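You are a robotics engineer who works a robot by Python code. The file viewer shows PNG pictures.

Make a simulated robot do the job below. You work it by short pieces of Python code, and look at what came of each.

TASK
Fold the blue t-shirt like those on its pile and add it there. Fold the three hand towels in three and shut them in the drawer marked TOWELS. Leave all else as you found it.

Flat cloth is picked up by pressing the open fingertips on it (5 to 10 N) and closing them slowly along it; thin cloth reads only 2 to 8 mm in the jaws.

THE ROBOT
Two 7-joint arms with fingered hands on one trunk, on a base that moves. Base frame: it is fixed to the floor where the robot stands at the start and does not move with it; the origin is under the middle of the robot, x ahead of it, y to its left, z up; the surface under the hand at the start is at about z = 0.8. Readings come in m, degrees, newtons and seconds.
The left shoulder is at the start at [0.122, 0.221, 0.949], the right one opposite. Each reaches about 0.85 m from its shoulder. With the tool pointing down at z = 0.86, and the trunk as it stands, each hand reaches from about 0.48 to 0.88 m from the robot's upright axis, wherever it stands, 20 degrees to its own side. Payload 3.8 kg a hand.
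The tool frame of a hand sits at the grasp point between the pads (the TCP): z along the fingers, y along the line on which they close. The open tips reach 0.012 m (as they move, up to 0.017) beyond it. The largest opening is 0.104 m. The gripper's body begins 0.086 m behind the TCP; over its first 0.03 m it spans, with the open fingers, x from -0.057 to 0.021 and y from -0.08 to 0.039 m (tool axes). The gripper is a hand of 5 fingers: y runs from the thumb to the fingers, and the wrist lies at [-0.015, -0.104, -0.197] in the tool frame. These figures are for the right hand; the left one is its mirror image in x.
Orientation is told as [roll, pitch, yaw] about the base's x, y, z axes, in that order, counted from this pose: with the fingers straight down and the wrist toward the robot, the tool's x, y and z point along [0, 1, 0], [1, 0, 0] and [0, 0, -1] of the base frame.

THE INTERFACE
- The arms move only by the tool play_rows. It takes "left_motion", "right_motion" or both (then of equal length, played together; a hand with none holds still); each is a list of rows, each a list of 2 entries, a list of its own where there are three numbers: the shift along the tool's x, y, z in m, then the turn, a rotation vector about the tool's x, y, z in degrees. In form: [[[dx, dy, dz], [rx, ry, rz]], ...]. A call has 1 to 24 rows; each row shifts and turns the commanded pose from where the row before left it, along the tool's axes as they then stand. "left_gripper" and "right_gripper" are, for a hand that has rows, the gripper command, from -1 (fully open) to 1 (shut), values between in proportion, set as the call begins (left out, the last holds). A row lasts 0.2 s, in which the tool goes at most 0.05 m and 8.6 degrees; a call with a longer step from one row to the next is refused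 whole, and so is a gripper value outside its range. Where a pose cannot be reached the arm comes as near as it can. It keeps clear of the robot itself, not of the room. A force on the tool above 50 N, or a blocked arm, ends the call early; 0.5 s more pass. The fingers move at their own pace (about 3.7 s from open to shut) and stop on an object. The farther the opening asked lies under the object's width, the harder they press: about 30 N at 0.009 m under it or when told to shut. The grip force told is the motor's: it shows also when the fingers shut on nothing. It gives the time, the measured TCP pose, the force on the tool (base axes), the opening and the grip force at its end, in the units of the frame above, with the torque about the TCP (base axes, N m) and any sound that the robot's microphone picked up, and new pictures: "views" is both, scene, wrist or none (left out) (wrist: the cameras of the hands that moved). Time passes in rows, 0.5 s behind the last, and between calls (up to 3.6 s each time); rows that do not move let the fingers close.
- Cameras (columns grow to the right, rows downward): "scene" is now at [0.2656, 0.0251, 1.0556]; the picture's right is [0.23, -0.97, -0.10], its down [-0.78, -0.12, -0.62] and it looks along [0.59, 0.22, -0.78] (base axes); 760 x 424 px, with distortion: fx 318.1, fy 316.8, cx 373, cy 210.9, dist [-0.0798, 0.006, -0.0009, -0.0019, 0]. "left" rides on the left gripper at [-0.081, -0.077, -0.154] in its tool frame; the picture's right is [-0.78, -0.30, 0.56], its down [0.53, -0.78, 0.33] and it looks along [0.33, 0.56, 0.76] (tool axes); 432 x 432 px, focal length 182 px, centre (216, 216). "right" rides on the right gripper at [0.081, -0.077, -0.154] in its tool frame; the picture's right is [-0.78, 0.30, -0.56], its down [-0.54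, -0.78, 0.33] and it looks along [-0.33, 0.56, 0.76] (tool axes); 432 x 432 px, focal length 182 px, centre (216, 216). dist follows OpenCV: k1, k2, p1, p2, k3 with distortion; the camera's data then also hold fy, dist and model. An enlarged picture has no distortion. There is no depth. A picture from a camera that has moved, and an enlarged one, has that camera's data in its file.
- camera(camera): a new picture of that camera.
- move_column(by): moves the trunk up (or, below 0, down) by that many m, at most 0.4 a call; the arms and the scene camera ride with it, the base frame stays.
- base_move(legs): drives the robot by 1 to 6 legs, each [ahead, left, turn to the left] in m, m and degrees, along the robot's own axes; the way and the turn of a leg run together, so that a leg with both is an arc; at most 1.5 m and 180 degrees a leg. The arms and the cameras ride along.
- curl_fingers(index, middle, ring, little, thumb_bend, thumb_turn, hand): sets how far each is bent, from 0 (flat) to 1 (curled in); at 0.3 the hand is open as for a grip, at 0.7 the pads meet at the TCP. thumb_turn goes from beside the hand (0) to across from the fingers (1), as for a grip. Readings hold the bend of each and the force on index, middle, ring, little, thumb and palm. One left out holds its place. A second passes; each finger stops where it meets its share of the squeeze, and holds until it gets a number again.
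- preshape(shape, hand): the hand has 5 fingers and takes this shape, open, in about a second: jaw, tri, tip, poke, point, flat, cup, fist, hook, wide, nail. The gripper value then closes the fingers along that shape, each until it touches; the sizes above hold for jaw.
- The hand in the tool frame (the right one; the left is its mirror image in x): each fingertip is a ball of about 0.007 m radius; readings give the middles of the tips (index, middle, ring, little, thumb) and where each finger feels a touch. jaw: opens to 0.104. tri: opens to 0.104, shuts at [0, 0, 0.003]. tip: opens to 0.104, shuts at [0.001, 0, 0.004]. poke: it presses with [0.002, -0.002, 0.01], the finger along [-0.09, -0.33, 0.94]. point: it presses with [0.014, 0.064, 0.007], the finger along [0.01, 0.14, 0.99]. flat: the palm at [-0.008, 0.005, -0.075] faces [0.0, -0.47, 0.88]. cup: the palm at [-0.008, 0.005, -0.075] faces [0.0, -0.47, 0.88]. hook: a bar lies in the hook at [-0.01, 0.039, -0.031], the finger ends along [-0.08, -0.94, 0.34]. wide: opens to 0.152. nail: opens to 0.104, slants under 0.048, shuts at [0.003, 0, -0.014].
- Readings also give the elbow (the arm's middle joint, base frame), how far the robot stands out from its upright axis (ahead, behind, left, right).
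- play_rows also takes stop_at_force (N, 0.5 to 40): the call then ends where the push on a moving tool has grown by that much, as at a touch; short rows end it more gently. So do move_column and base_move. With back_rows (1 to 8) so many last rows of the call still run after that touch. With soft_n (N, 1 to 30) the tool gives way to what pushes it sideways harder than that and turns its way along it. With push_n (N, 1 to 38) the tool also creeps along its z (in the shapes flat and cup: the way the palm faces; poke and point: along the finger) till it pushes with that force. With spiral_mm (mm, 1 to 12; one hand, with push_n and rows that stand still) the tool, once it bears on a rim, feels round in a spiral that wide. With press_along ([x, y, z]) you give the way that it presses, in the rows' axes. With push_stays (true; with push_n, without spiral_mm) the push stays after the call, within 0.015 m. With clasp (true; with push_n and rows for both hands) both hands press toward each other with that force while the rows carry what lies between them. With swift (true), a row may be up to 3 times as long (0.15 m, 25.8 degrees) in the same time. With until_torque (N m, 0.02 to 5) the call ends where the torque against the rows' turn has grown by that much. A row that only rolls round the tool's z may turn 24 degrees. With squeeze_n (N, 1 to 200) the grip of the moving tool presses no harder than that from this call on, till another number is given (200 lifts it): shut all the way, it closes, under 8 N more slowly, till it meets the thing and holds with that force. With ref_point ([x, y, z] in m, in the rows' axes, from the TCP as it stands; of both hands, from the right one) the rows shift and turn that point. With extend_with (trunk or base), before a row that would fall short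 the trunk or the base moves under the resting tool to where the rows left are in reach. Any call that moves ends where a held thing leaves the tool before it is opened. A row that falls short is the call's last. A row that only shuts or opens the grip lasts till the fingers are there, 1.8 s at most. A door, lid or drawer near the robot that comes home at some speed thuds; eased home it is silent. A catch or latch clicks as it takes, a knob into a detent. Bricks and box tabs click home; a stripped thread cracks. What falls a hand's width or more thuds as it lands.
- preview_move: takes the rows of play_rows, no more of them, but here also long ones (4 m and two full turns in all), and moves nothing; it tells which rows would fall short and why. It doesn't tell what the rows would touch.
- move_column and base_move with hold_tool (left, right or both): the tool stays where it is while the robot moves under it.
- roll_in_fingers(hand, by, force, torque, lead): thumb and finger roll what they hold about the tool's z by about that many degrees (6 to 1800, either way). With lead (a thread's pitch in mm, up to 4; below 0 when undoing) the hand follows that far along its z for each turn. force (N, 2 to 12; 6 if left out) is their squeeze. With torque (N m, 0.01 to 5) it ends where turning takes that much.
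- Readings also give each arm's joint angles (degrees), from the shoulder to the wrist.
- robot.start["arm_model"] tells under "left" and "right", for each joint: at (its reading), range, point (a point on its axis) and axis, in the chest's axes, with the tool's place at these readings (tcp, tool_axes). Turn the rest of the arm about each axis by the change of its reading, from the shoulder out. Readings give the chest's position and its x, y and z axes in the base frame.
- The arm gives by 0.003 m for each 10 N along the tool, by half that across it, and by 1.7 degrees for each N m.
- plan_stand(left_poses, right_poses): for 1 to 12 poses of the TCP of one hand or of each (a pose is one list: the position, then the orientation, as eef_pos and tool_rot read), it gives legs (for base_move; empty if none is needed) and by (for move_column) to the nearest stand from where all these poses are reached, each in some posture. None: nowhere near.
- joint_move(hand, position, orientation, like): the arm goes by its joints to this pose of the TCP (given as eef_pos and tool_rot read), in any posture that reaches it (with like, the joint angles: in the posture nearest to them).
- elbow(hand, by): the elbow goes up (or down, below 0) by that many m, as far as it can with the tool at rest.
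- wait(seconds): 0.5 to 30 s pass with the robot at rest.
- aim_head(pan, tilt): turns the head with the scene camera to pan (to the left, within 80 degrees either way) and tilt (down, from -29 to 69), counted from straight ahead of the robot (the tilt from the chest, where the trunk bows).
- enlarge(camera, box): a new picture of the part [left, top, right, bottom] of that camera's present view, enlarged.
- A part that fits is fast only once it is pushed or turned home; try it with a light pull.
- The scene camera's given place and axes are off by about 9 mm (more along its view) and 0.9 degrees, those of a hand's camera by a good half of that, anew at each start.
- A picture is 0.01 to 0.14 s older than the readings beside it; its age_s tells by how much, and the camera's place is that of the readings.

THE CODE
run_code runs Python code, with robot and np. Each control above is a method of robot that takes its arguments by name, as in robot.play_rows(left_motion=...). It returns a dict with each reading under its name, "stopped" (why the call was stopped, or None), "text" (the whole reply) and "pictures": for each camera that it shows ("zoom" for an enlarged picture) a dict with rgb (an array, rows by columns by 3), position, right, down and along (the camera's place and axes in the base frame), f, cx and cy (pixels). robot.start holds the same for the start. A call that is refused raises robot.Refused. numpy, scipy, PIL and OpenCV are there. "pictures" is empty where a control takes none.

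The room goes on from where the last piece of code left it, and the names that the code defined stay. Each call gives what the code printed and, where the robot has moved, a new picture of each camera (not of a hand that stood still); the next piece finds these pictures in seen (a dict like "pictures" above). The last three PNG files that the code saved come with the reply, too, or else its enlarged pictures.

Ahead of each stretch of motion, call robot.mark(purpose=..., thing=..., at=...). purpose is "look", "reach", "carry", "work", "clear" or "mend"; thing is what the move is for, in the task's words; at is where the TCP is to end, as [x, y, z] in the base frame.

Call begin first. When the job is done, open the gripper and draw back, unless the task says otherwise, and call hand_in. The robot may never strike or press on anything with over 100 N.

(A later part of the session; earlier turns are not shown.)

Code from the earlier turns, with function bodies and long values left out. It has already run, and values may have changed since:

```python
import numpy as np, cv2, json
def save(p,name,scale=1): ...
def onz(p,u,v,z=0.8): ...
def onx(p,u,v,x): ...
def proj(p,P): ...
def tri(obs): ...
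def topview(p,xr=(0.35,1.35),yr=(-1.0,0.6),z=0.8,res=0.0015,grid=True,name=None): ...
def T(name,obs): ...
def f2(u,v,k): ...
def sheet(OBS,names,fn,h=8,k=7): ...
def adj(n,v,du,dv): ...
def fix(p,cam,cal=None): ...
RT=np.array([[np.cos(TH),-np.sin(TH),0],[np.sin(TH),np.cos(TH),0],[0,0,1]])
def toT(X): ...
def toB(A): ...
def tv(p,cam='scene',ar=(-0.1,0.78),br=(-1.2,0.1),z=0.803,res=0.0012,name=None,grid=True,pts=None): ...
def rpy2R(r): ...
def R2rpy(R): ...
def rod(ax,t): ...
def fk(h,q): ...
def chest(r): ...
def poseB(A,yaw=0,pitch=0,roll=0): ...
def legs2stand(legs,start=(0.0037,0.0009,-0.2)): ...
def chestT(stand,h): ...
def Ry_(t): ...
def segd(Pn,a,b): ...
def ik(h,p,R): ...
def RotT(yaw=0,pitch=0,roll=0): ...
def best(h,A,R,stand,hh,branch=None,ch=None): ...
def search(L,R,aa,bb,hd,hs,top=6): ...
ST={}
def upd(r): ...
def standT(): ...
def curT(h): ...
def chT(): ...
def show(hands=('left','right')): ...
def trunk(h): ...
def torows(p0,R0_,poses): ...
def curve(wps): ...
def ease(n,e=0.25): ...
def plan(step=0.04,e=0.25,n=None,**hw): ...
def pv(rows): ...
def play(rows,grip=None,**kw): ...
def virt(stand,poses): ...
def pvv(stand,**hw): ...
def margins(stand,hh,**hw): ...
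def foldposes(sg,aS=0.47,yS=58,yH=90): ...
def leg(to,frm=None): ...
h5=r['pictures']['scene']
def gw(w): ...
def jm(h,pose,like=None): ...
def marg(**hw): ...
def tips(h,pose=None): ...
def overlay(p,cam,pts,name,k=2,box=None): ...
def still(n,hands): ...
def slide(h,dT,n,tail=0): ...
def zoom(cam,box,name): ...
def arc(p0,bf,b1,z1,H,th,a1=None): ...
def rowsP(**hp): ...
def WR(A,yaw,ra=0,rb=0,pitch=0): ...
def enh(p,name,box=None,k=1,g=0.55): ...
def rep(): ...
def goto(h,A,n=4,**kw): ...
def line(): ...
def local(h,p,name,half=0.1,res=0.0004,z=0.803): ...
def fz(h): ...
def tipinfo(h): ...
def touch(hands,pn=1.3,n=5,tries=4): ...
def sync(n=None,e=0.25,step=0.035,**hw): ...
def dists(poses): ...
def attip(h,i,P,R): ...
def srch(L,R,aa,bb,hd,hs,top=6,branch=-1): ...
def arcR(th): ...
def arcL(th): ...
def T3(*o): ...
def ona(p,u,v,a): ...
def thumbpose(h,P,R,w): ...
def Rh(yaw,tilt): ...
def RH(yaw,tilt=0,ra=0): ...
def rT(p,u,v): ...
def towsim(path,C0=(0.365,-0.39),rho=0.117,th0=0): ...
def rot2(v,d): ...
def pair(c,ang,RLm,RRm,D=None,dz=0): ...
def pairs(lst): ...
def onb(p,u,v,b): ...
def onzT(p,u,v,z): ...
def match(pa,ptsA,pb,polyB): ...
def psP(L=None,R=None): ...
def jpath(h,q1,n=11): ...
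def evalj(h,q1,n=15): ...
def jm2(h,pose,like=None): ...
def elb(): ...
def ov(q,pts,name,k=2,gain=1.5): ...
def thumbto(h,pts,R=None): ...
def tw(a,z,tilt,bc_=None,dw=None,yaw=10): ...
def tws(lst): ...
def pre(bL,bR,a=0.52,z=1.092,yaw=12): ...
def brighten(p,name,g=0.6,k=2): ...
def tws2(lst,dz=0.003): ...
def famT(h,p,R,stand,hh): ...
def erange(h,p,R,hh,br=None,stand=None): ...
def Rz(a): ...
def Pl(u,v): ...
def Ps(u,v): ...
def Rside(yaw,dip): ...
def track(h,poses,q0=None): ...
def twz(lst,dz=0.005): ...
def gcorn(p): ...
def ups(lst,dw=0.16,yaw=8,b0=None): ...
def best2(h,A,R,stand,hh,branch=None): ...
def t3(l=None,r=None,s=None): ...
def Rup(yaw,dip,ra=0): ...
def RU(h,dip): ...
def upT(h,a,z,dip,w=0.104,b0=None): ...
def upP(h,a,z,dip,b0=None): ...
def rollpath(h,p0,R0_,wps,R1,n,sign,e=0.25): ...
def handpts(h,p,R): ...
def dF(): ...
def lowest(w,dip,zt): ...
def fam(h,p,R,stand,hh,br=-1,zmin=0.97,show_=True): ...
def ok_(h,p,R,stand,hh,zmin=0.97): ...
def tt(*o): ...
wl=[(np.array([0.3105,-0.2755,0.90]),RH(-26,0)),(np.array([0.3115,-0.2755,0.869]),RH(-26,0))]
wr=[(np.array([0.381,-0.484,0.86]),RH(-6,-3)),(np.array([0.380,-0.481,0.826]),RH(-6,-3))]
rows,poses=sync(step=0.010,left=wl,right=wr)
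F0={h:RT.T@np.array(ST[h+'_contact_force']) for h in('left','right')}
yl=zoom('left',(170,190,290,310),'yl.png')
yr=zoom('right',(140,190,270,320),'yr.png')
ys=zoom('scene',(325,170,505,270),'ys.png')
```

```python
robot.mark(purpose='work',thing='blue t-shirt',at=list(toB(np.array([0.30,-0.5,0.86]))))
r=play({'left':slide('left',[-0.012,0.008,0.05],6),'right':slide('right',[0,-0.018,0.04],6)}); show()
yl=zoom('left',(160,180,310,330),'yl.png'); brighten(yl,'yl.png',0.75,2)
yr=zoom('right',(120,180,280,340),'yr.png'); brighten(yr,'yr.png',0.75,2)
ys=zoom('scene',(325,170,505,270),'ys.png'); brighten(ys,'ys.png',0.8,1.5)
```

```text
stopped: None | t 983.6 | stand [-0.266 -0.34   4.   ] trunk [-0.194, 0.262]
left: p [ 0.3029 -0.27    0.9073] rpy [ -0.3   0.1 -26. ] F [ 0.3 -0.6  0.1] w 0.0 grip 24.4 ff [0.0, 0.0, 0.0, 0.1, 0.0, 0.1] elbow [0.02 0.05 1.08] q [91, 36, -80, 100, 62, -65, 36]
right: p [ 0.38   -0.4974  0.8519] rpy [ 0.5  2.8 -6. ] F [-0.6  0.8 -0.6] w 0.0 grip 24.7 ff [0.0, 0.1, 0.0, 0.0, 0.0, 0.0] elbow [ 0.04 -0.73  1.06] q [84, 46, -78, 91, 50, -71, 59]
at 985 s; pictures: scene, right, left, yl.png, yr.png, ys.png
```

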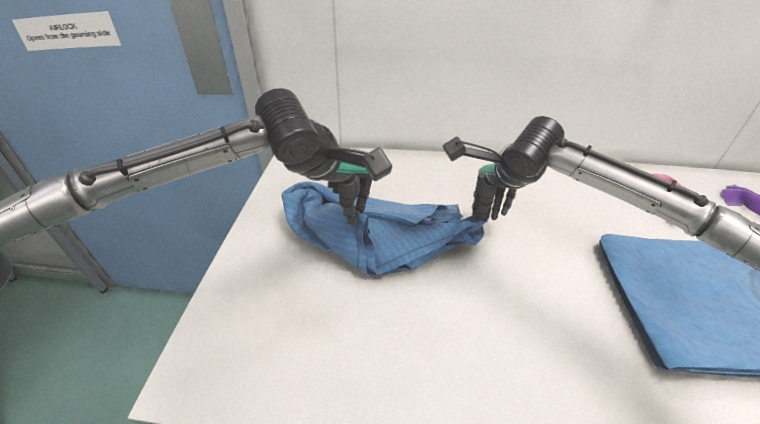

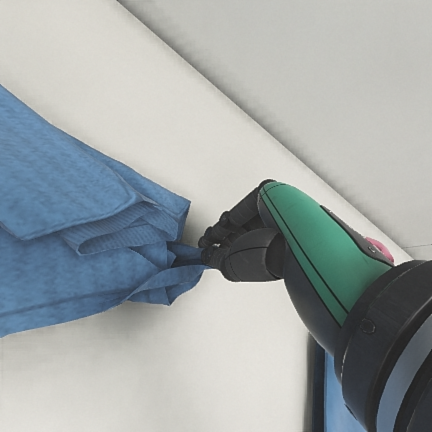

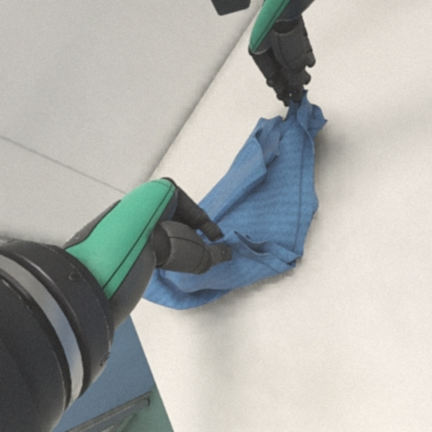

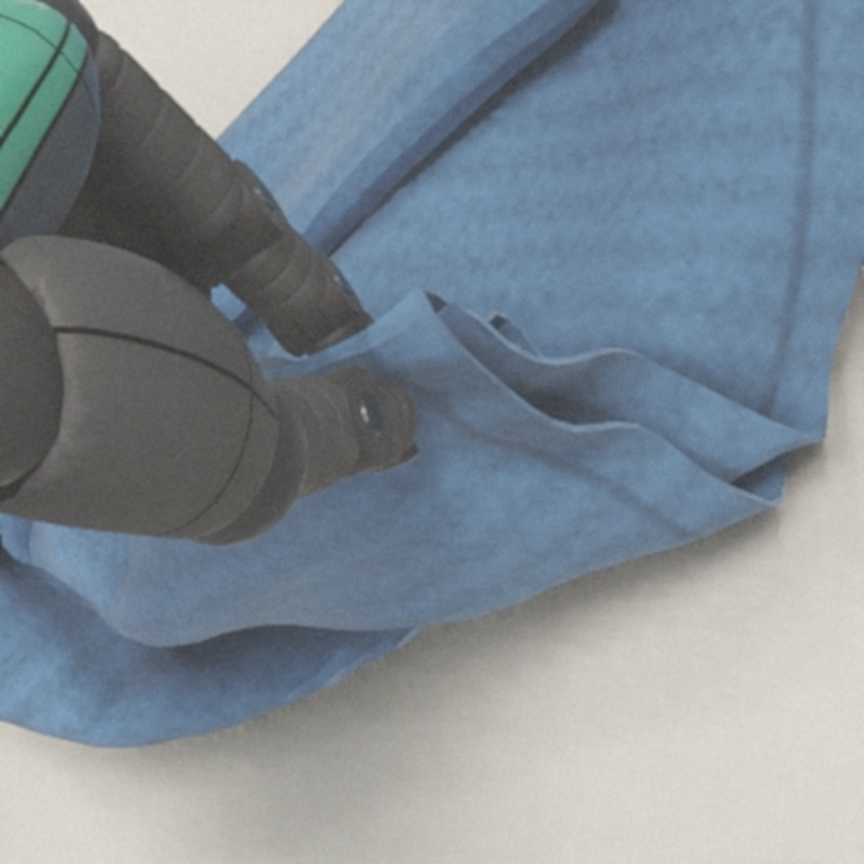

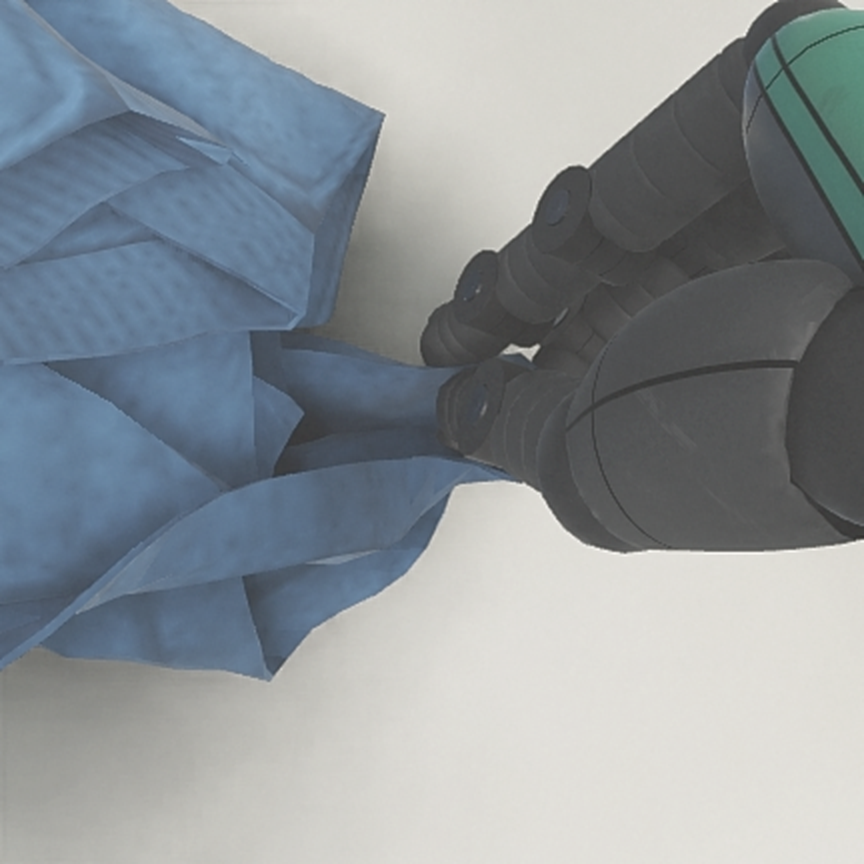

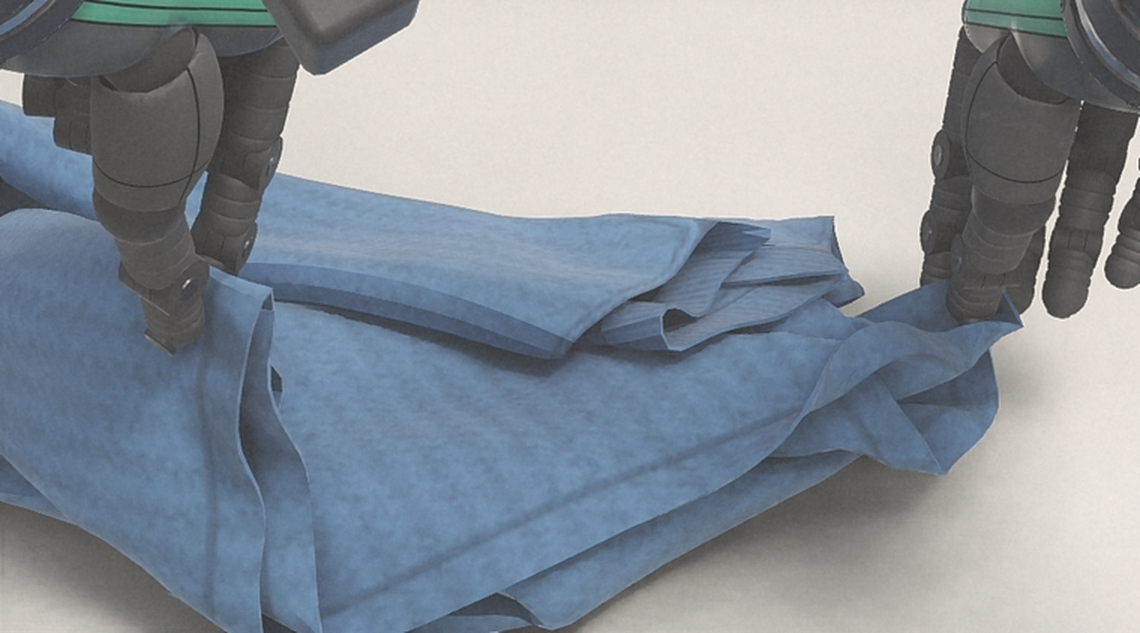

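```python
wl=[(np.array([0.225,-0.21,0.965]),RH(-24,12)),(np.array([0.20,-0.15,1.13]),RH(-20,42)),(np.array([0.215,-0.125,1.35]),RH(-18,65)),(np.array([0.225,-0.115,1.54]),RH(-16,80))]
wr=[(np.array([0.285,-0.545,0.925]),RH(2,10)),(np.array([0.235,-0.545,1.12]),RH(12,42)),(np.array([0.245,-0.535,1.35]),RH(18,65)),(np.array([0.255,-0.535,1.54]),RH(20,80))]
rows,poses=sync(step=0.032,left=wl,right=wr); print(len(rows['left']))
for h in poses: print(h,track(h,poses[h]),[ok_(h,*x,tuple(standT()),0.13)[:2] for x in poses[h][::4]])
print(np.round([np.linalg.norm(a[0]-b[0]) for a,b in zip(poses['left'],poses['right'])],3))
print(pv(rows)['text'][:300])
```

```text
24
left {'margin': 0, 'q': [102, 87, -69, 144, 52, -42, 56], 'elbow_low': 1.076, 'dmax': 0.439} [(42, 0.44), (19, 0.34), (3, 0.27), (5, 0.28), (19, 0.34), (36, 0.41)]
right ('unreachable', np.float64(0.24324605764699037)) [(50, 0.47), (23, 0.36), (2, 0.26), (4, 0.27), (18, 0.34), (36, 0.42)]
[0.257 0.273 0.292 0.314 0.334 0.348 0.36  0.371 0.382 0.391 0.398 0.402
 0.405 0.407 0.408 0.409 0.412 0.414 0.416 0.418 0.419 0.42  0.421 0.421]
right hand would fall short: row 10 (row 10: joint 4 at its end (1 is at the shoulder); short by 0.027 m and 4.0 degrees; another posture of the arm reaches the last pose; with extend_with the robot looks for a place from which the rows are in reach)
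left fingertips at the last pose, as now bent (ba
at 985 s; pictures: scene
```

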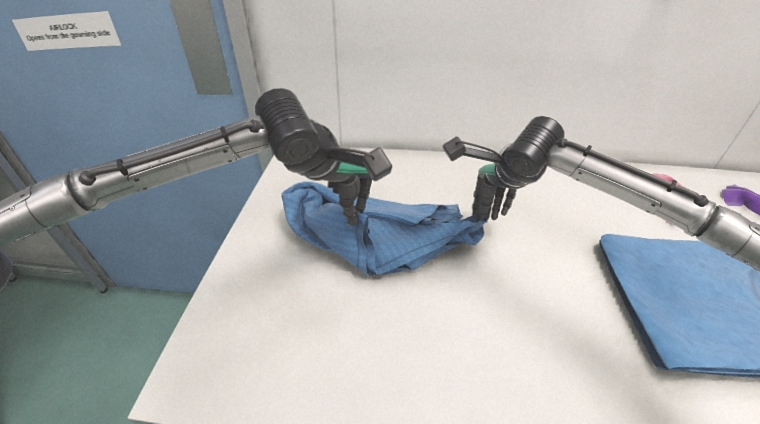

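```python
wl=[(np.array([0.255,-0.205,0.965]),RH(-24,10)),(np.array([0.285,-0.15,1.13]),RH(-20,40)),(np.array([0.305,-0.125,1.35]),RH(-18,65)),(np.array([0.30,-0.115,1.54]),RH(-16,80))]
wr=[(np.array([0.325,-0.55,0.925]),RH(2,8)),(np.array([0.32,-0.545,1.12]),RH(12,40)),(np.array([0.335,-0.535,1.35]),RH(18,65)),(np.array([0.33,-0.535,1.54]),RH(20,80))]
rows,poses=sync(step=0.03,left=wl,right=wr); print(len(rows['left']))
for h in poses: print(h,track(h,poses[h]),[ok_(h,*x,tuple(standT()),0.13)[:2] for x in poses[h][::4]])
t_=pv(rows)['text'][:200]; print(t_)
if t_.startswith('every'):
    robot.mark(purpose='work',thing='blue t-shirt',at=list(toB(wr[-1][0])))
    k=15; r=play({h:rows[h][:k] for h in rows}); show(); rest={h:poses[h][k:] for h in poses}
```

```text
25
left {'margin': 17, 'q': [99, 70, -74, 127, 56, -47, 46], 'elbow_low': 1.077, 'dmax': 0.485} [(42, 0.44), (24, 0.36), (19, 0.34), (22, 0.36), (33, 0.4), (47, 0.46), (57, 0.49)]
right {'margin': 12, 'q': [158, 57, -103, 88, 53, -21, 59], 'elbow_low': 1.053, 'dmax': 0.487} [(50, 0.47), (31, 0.39), (19, 0.34), (20, 0.35), (32, 0.4), (47, 0.46), (58, 0.49)]
every row is in reach
left fingertips at the last pose, as now bent (base frame): [[0.71, 0.14, 1.545], [0.648, 0.156, 1.548], [0.643, 0.172, 1.547], [0.639, 0.185, 1.546], [0.707, 0.141, 1.531]]
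righ
stopped: None | t 988.1 | stand [-0.266 -0.34   4.   ] trunk [-0.194, 0.262]
left: p [ 0.2997 -0.1316  1.2707] rpy [  0.1 -56.3 -18.7] F [ 2.  -2.8 -0.5] w 0.0 grip 25.2 ff [0.1, 0.1, 0.0, 0.0, 0.1, 0.0] elbow [-0.11  0.16  1.13] q [101, 68, -58, 119, 50, -40, 48]
right: p [ 0.3303 -0.5342  1.2693] rpy [ -0.1 -55.8  16.1] F [-0.8  3.4  0.1] w 0.0 grip 24.8 ff [0.0, 0.0, 0.0, 0.0, 0.0, 0.0] elbow [-0.07 -0.82  1.13] q [101, 75, -57, 120, 47, -44, 51]
at 988 s; pictures: scene, right, left
```

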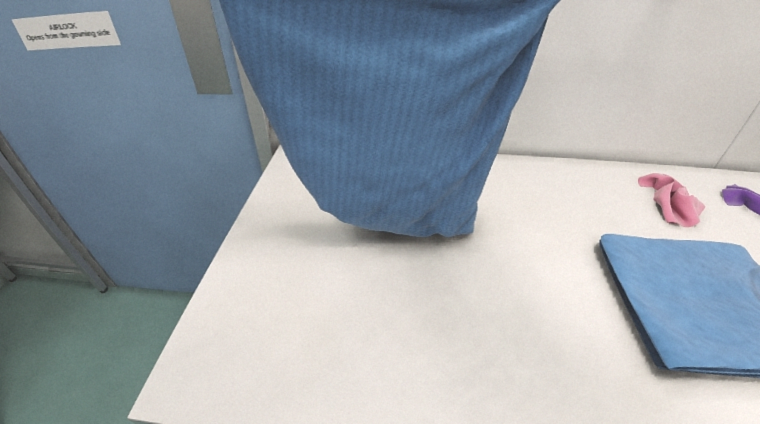

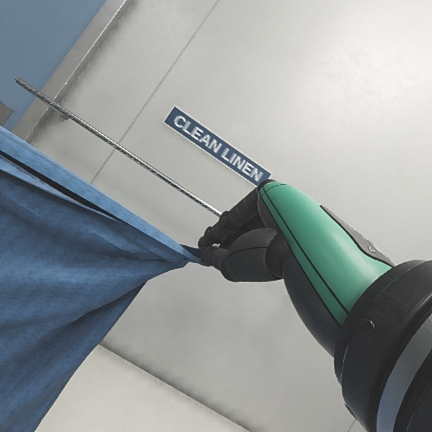

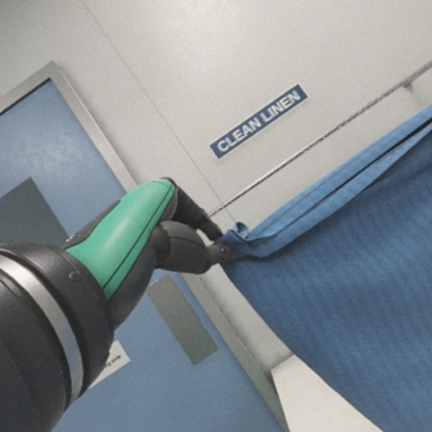

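```python
wl=[(np.array([0.305,-0.133,1.40]),RH(-18,68)),(np.array([0.31,-0.133,1.555]),RH(-16,80))]
wr=[(np.array([0.335,-0.532,1.40]),RH(18,68)),(np.array([0.338,-0.532,1.555]),RH(20,80))]
rows,poses=sync(step=0.03,left=wl,right=wr)
for h in poses: print(h,track(h,poses[h]))
r=play(rows); show()
r=upd(robot.aim_head(pan=0,tilt=-2))
ps=robot.camera(camera='scene')['pictures']['scene']; brighten(ps,'ps.png',0.85,1.6)
```

```text
left {'margin': 26, 'q': [102, 67, -57, 118, 50, -40, 48], 'elbow_low': 1.133, 'dmax': 0.5}
right {'margin': 25, 'q': [107, 75, -62, 119, 47, -43, 51], 'elbow_low': 1.138, 'dmax': 0.504}
stopped: None | t 994.7 | stand [-0.266 -0.34   4.   ] trunk [-0.194, 0.262]
left: p [ 0.3093 -0.1339  1.5546] rpy [  0.1 -79.9 -16.1] F [ 2.8 -2.3 -0.4] w 0.0 grip 24.7 ff [0.0, 0.0, 0.0, 0.0, 0.1, 0.1] elbow [-0.03  0.08  1.22] q [124, 42, -53, 84, 47, -38, 38]
right: p [ 0.3373 -0.5338  1.5551] rpy [  0.5 -80.2  19.4] F [-1.5  2.4 -0.5] w 0.0 grip 24.9 ff [0.0, 0.1, 0.1, 0.1, 0.0, 0.0] elbow [ 0.01 -0.75  1.21] q [124, 49, -52, 83, 53, -37, 31]
at 997 s; pictures: scene, right, left, ps.png
```

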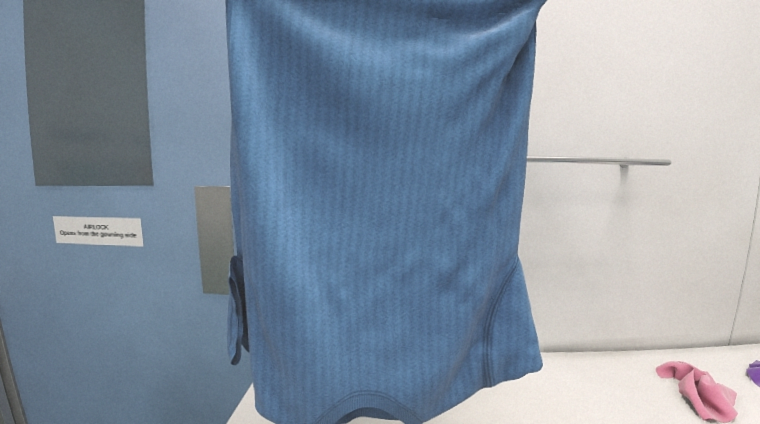

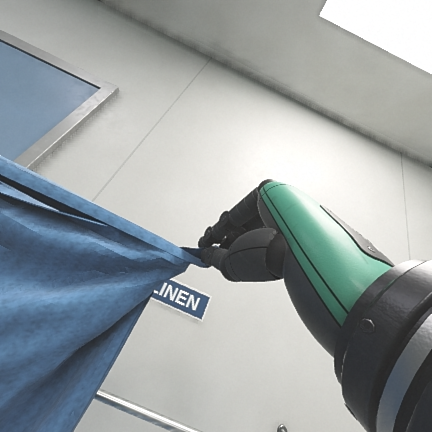

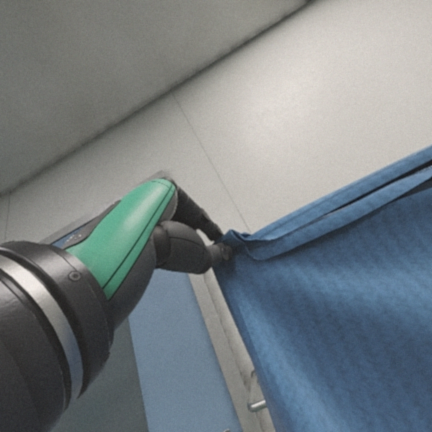

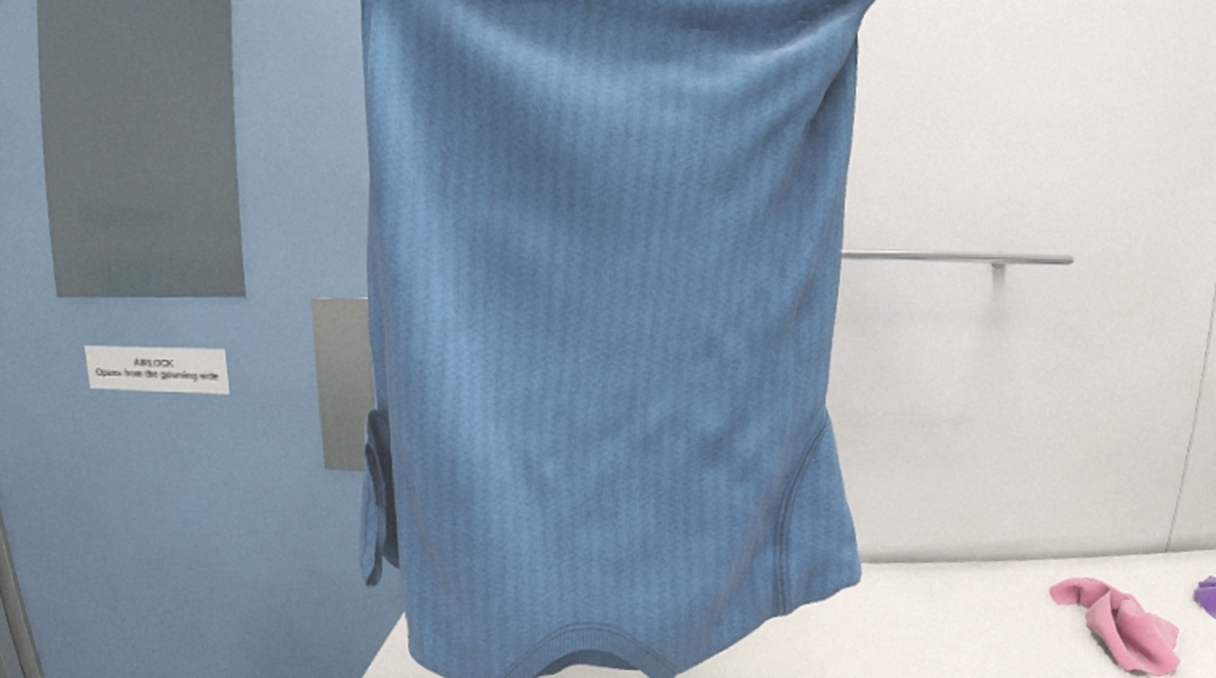

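```python
print('other table',[onzT(fix(h5,'scene'),u,v,0.8).tolist() for u,v in[]])
qq=fix(robot.start['pictures']['scene'],'scene'); print('its feet',onzT(qq,233/1.5,322/1.5,0.0),onzT(qq,112/1.5,555/1.5,0.0),onzT(qq,92/1.5,322/1.5,0.0))
def after(stand):
    s0=standT(); Rz_=Rz(stand[2]-s0[2]); return {h:(np.r_[stand[:2],0]+Rz_@(curT(h)[0]-np.r_[s0[:2],0]),Rz_@curT(h)[1]) for h in('left','right')}
def densify(w,n):
    f,_=curve(w); return [f(t) for t in np.linspace(0,1,n)]
def chk(h,stand,w,n=30,q0=None):
    ps_=virt(stand,densify(w,n)); return track(h,ps_,q0),min(ok_(h,*x,tuple(standT()),0.13)[0] for x in ps_[::2])
S1=(-0.285,0.03,15); A0=after(S1); print({h:A0[h][0].round(3) for h in A0})
wL=[(np.array([0.155,0.265,1.47]),RH(-42,72)),(np.array([0.075,0.16,1.29]),RH(-72,55)),(np.array([0.055,0.115,1.06]),RH(-88,35))]
wR=[(np.array([0.43,-0.025+0.0,1.47]),RH(33,75)),(np.array([0.47,0.085,1.29]),RH(35,62)),(np.array([0.465,0.105,1.06]),RH(30,45))]
print([round(float(np.linalg.norm(a[0]-b[0])),3) for a,b in zip(wL,wR)])
dL=[(np.array([0.05,0.02,0.93]),RH(-90,30)),(np.array([0.045,-0.09,0.86]),RH(-90,28))]
dR=[(np.array([0.47,0.02,0.93]),RH(27,38)),(np.array([0.475,-0.09,0.86]),RH(25,33))]
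print(chk('left',S1,[A0['left']]+wL+dL)); print(chk('right',S1,[A0['right']]+wR+dR))
```

```text
other table []
its feet [0.676 1.017 0.   ] [-0.024  1.011  0.   ] [0.684 1.594 0.   ]
{'left': array([0.24 , 0.342, 1.555]), 'right': array([ 0.344, -0.045,  1.555])}
[0.4, 0.402, 0.41]
({'margin': 20, 'q': [45, 29, -28, 124, 103, -76, -35], 'elbow_low': 0.869, 'dmax': 0.501}, 21)
({'margin': 47, 'q': [123, 48, -51, 83, 53, -37, 30], 'elbow_low': 0.937, 'dmax': 0.524}, 54)
at 997 s; pictures: none, as the robot has not moved
```

```python
robot.mark(purpose='work',thing='blue t-shirt',at=list(toB(np.array([0.475,-0.68,0.83]))))
r=upd(robot.base_move(legs=[leg(S1)])); show()
rows,poses=sync(step=0.028,left=wL,right=wR); print(len(rows['left']))
print(np.round([np.linalg.norm(a[0]-b[0]) for a,b in zip(poses['left'],poses['right'])],3))
for h in poses: print(h,track(h,poses[h]))
print(pv(rows)['text'][:200])
```

```text
stopped: None | t 1000.2 | stand [-0.284  0.026 14.8  ] trunk [-0.193, 0.263]
left: p [0.2412 0.3369 1.555 ] rpy [  0.5 -80.1  -5.4] F [ 3.4 -1.9 -0.4] w 0.0 grip 24.6 ff [0.0, 0.0, 0.1, 0.0, 0.0, 0.1] elbow [-0.13  0.48  1.22] q [124, 42, -53, 84, 47, -38, 38]
right: p [ 0.3465 -0.0504  1.5544] rpy [  0.9 -80.2  30.2] F [-1.9  2.1 -0.3] w 0.0 grip 25.2 ff [0.1, 0.0, 0.0, 0.0, 0.2, 0.0] elbow [ 0.07 -0.32  1.21] q [124, 49, -52, 83, 53, -37, 31]
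23
[0.4   0.399 0.398 0.398 0.398 0.399 0.399 0.397 0.394 0.392 0.393 0.397
 0.4   0.403 0.405 0.407 0.409 0.411 0.412 0.412 0.411 0.411 0.41 ]
left {'margin': 21, 'q': [55, 33, -21, 123, 114, -74, -28], 'elbow_low': 0.936, 'dmax': 0.496}
right {'margin': 48, 'q': [122, 48, -50, 82, 53, -37, 29], 'elbow_low': 0.994, 'dmax': 0.523}
every row is in reach
left fingertips at the last pose, as now bent (base frame): [[0.427, 0.316, 1.06], [0.427, 0.36, 1.106], [0.442, 0.369, 1.111], [0.452, 0.376, 1.114], [0.425, 0.328, 1.052]]
righ
at 1001 s; pictures: scene, right, left
```

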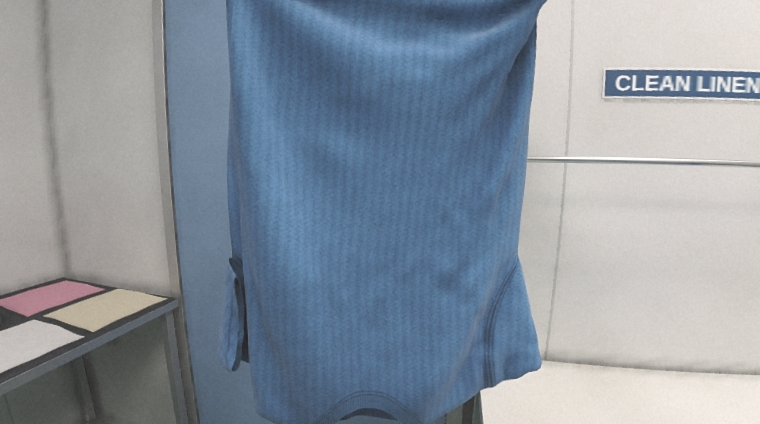

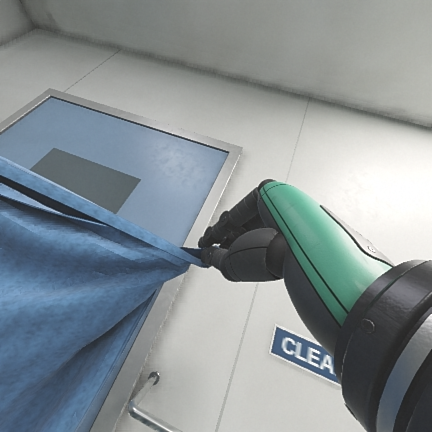

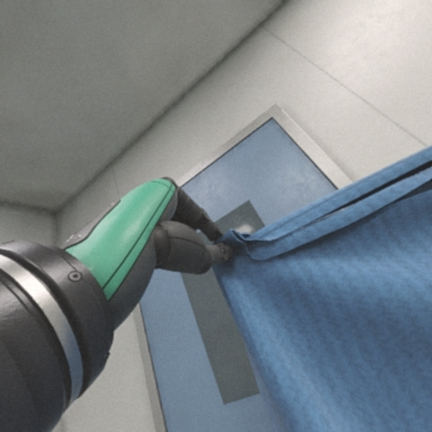

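```python
wR=[(np.array([0.43,-0.025,1.47]),RH(38,74)),(np.array([0.468,0.085,1.29]),RH(48,58)),(np.array([0.462,0.105,1.06]),RH(42,40))]
rows,poses=sync(step=0.026,left=wL,right=wR)
for h in poses: print(h,track(h,poses[h]))
t_=pv(rows)['text'][:100]; print(t_)
if t_.startswith('every'):
    r=play(rows); show()
    r=upd(robot.aim_head(pan=-15,tilt=40))
    ps=robot.camera(camera='scene')['pictures']['scene']; brighten(ps,'ps.png',0.85,1.6)
```

```text
left {'margin': 21, 'q': [55, 33, -21, 123, 113, -74, -29], 'elbow_low': 0.936, 'dmax': 0.496}
right {'margin': 48, 'q': [122, 48, -51, 82, 54, -36, 29], 'elbow_low': 1.014, 'dmax': 0.54}
every row is in reach
left fingertips at the last pose, as now bent (base frame): [[0.427, 0.316, 1.
stopped: None | t 1009.4 | stand [-0.284  0.026 14.8  ] trunk [-0.193, 0.263]
left: p [0.0561 0.1156 1.0593] rpy [  0.1 -35.1 -88.2] F [ 7.3 -1.3 -1.2] w 0.0 grip 24.9 ff [0.0, 0.0, 0.0, 0.0, 0.0, 0.1] elbow [-0.16  0.51  1.02] q [66, 50, -43, 122, 128, -61, -43]
right: p [0.4612 0.1059 1.0596] rpy [  0.1 -40.   42. ] F [-5.3 -0.3 -0.1] w 0.0 grip 25.1 ff [0.0, 0.0, 0.0, 0.1, 0.0, 0.0] elbow [ 0.1  -0.29  1.08] q [90, 43, -70, 84, 56, -28, 25]
at 1012 s; pictures: scene, right, left, ps.png
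```

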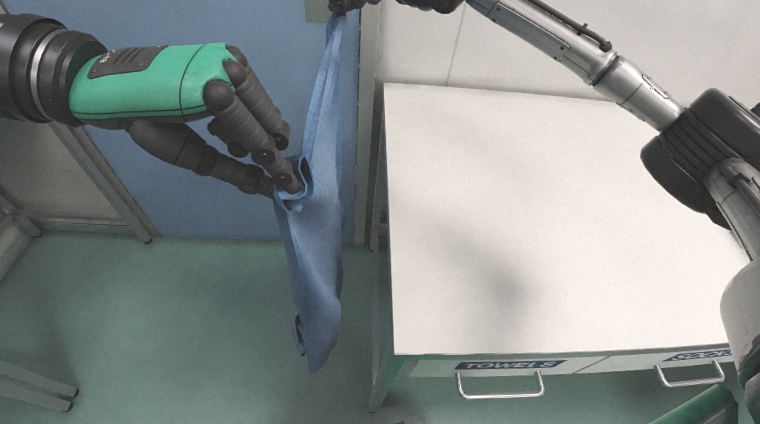

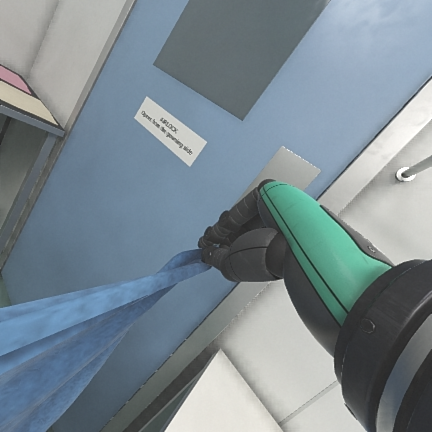

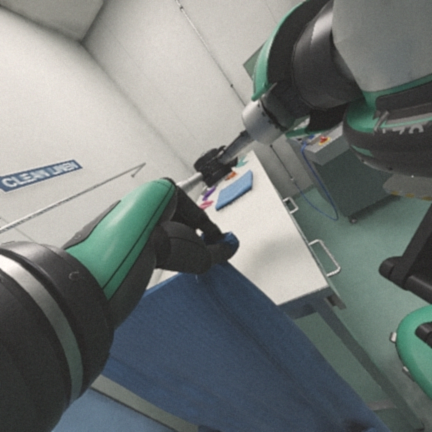

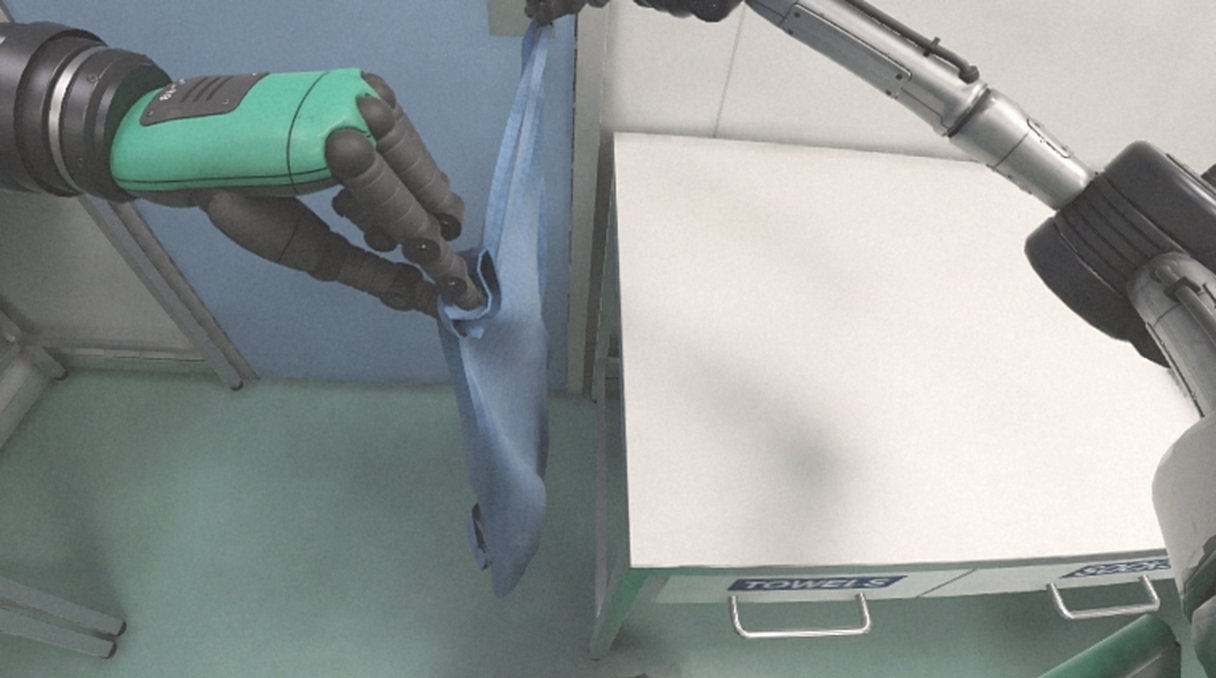

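```python
dL=[(np.array([0.072,0.03,0.945]),RH(-89,31)),(np.array([0.076,-0.085,0.865]),RH(-90,28))]
dR=[(np.array([0.467,0.03,0.945]),RH(35,35)),(np.array([0.471,-0.085,0.865]),RH(28,30))]
rows,poses=sync(step=0.024,left=dL,right=dR)
for h in poses: print(h,track(h,poses[h]),erange(h,*poses[h][-1],0.13,-1))
t_=pv(rows)['text'][:100]; print(t_)
if t_.startswith('every'):
    r=play(rows); show()
```

```text
left {'margin': 22, 'q': [66, 49, -45, 122, 126, -60, -44], 'elbow_low': 0.942, 'dmax': 0.422} (0.423, 'low', [-0.18, 0.22, 0.84], 'fwd', [-0.02, 0.34, 1.18], 'best m', 38)
right {'margin': 56, 'q': [74, 53, -67, 88, 42, -24, 35], 'elbow_low': 1.019, 'dmax': 0.499} (0.498, 'low', [0.0, -0.17, 0.87], 'fwd', [0.09, -0.06, 1.19], 'best m', 59)
every row is in reach
left fingertips at the last pose, as now bent (base frame): [[0.482, 0.122, 0.
stopped: None | t 1014.4 | stand [-0.284  0.026 14.8  ] trunk [-0.193, 0.263]
left: p [ 0.0754 -0.085   0.8664] rpy [ -0.3 -28.2 -89.8] F [ 5.5 -0.1 -0.7] w 0.0 grip 25.1 ff [0.1, 0.0, 0.1, 0.0, 0.0, 0.0] elbow [-0.07  0.38  0.95] q [63, 19, -74, 106, 92, -44, -38]
right: p [ 0.4713 -0.086   0.865 ] rpy [ -0.1 -30.   27.9] F [-3.6  0.8  0. ] w 0.0 grip 24.6 ff [0.1, 0.0, 0.0, 0.1, 0.0, 0.1] elbow [ 0.04 -0.37  1.04] q [69, 61, -69, 86, 43, -18, 36]
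at 1015 s; pictures: scene, right, left
```

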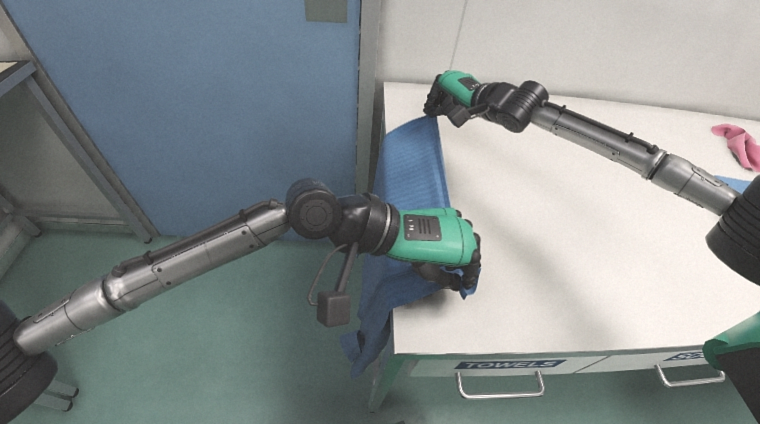

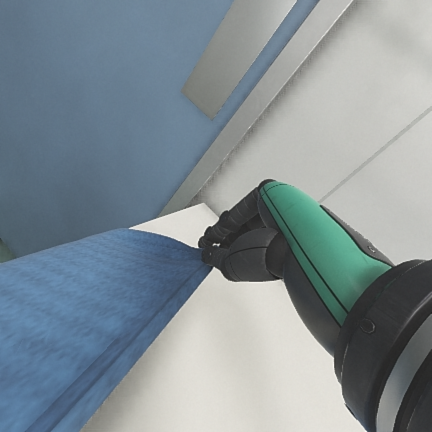

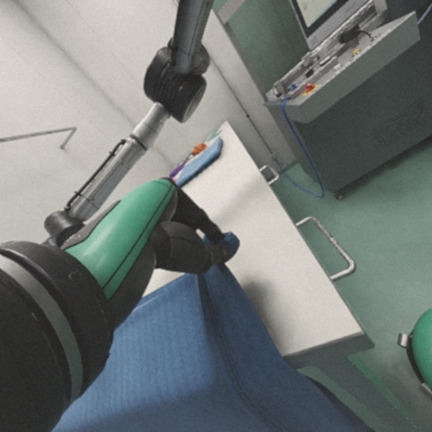

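```python
r=upd(robot.elbow(hand='left',by=0.10)); show(('left',))
r=upd(robot.base_move(legs=[leg((-0.286,-0.27,14.8))])); show()
r=upd(robot.aim_head(pan=0,tilt=38))
ps=robot.camera(camera='scene')['pictures']['scene']; brighten(ps,'ps.png',0.85,1.6)
```

```text
stopped: None | t 1018.0 | stand [-0.284  0.026 14.8  ] trunk [-0.193, 0.263]
left: p [ 0.0765 -0.0857  0.8662] rpy [  0.1 -28.1 -89.9] F [ 4.8 -0.2 -0.7] w 0.0 grip 24.9 ff [0.0, 0.0, 0.0, 0.1, 0.0, 0.0] elbow [-0.03  0.4   1.05] q [88, 20, -98, 106, 119, -23, -49]
stopped: None | t 1020.7 | stand [-0.278 -0.269 15.7  ] trunk [-0.193, 0.263]
left: p [ 0.0786 -0.3762  0.8661] rpy [  0.1 -28.1 -89.6] F [ 5.3 -0.5 -0.5] w 0.0 grip 25.0 ff [0.0, 0.0, 0.0, 0.0, 0.0, 0.0] elbow [-0.03  0.11  1.05] q [88, 20, -98, 106, 119, -23, -49]
right: p [ 0.4734 -0.3749  0.8654] rpy [ -0.2 -30.   28.4] F [-3.1  0.6  0.4] w 0.0 grip 24.8 ff [0.0, 0.0, 0.0, 0.1, 0.0, 0.1] elbow [ 0.04 -0.66  1.03] q [69, 61, -69, 86, 43, -18, 35]
at 1022 s; pictures: scene, right, left, ps.png
```

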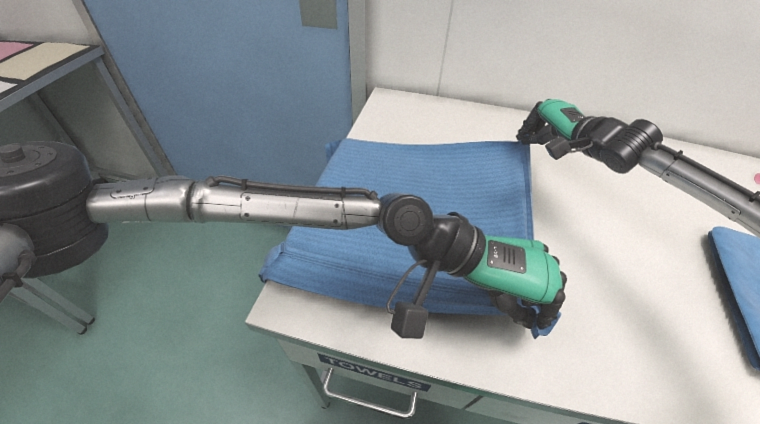

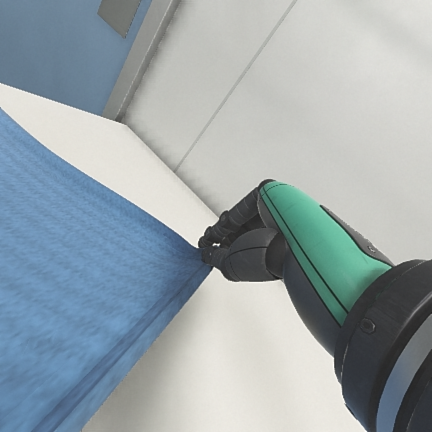

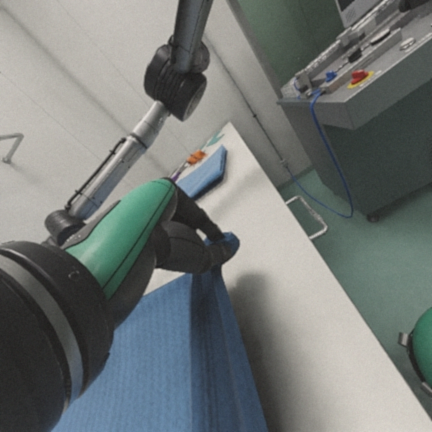

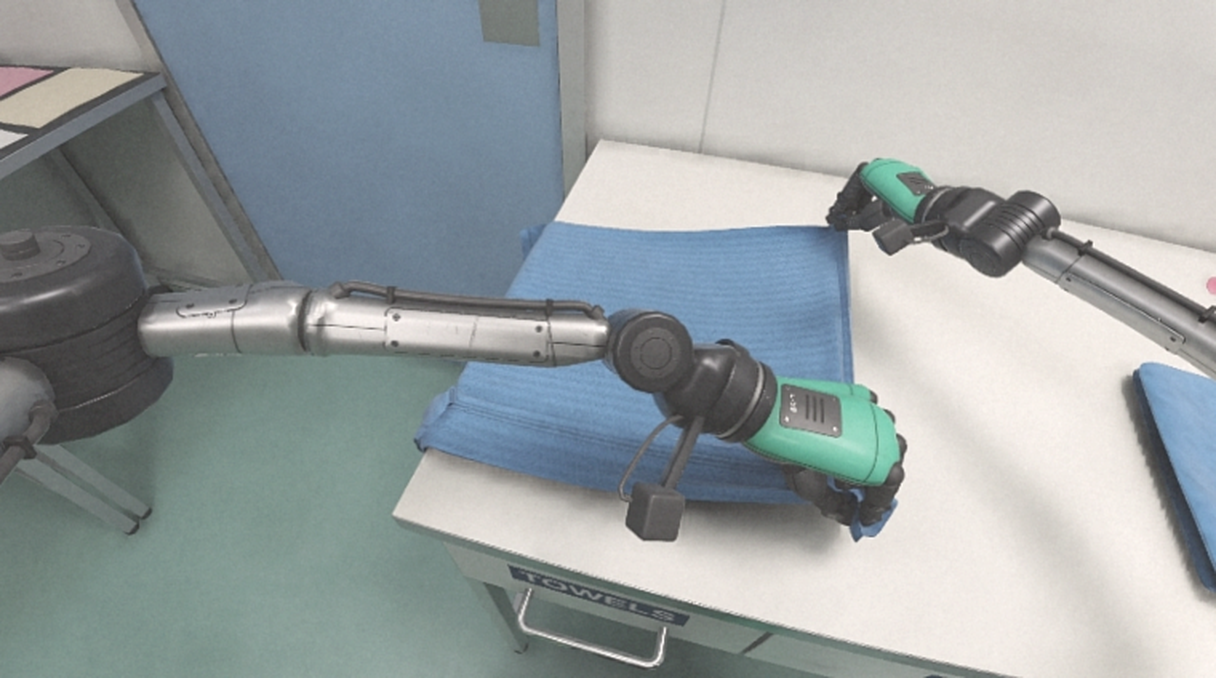

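```python
import inspect
r=robot.camera(camera='scene')
p=r['pictures']['scene']
print(r['text'][:1500])
save(p['rgb'],'s.png') if False else None
```

```text
taken
at 1022 s; pictures: none, as the robot has not moved
```

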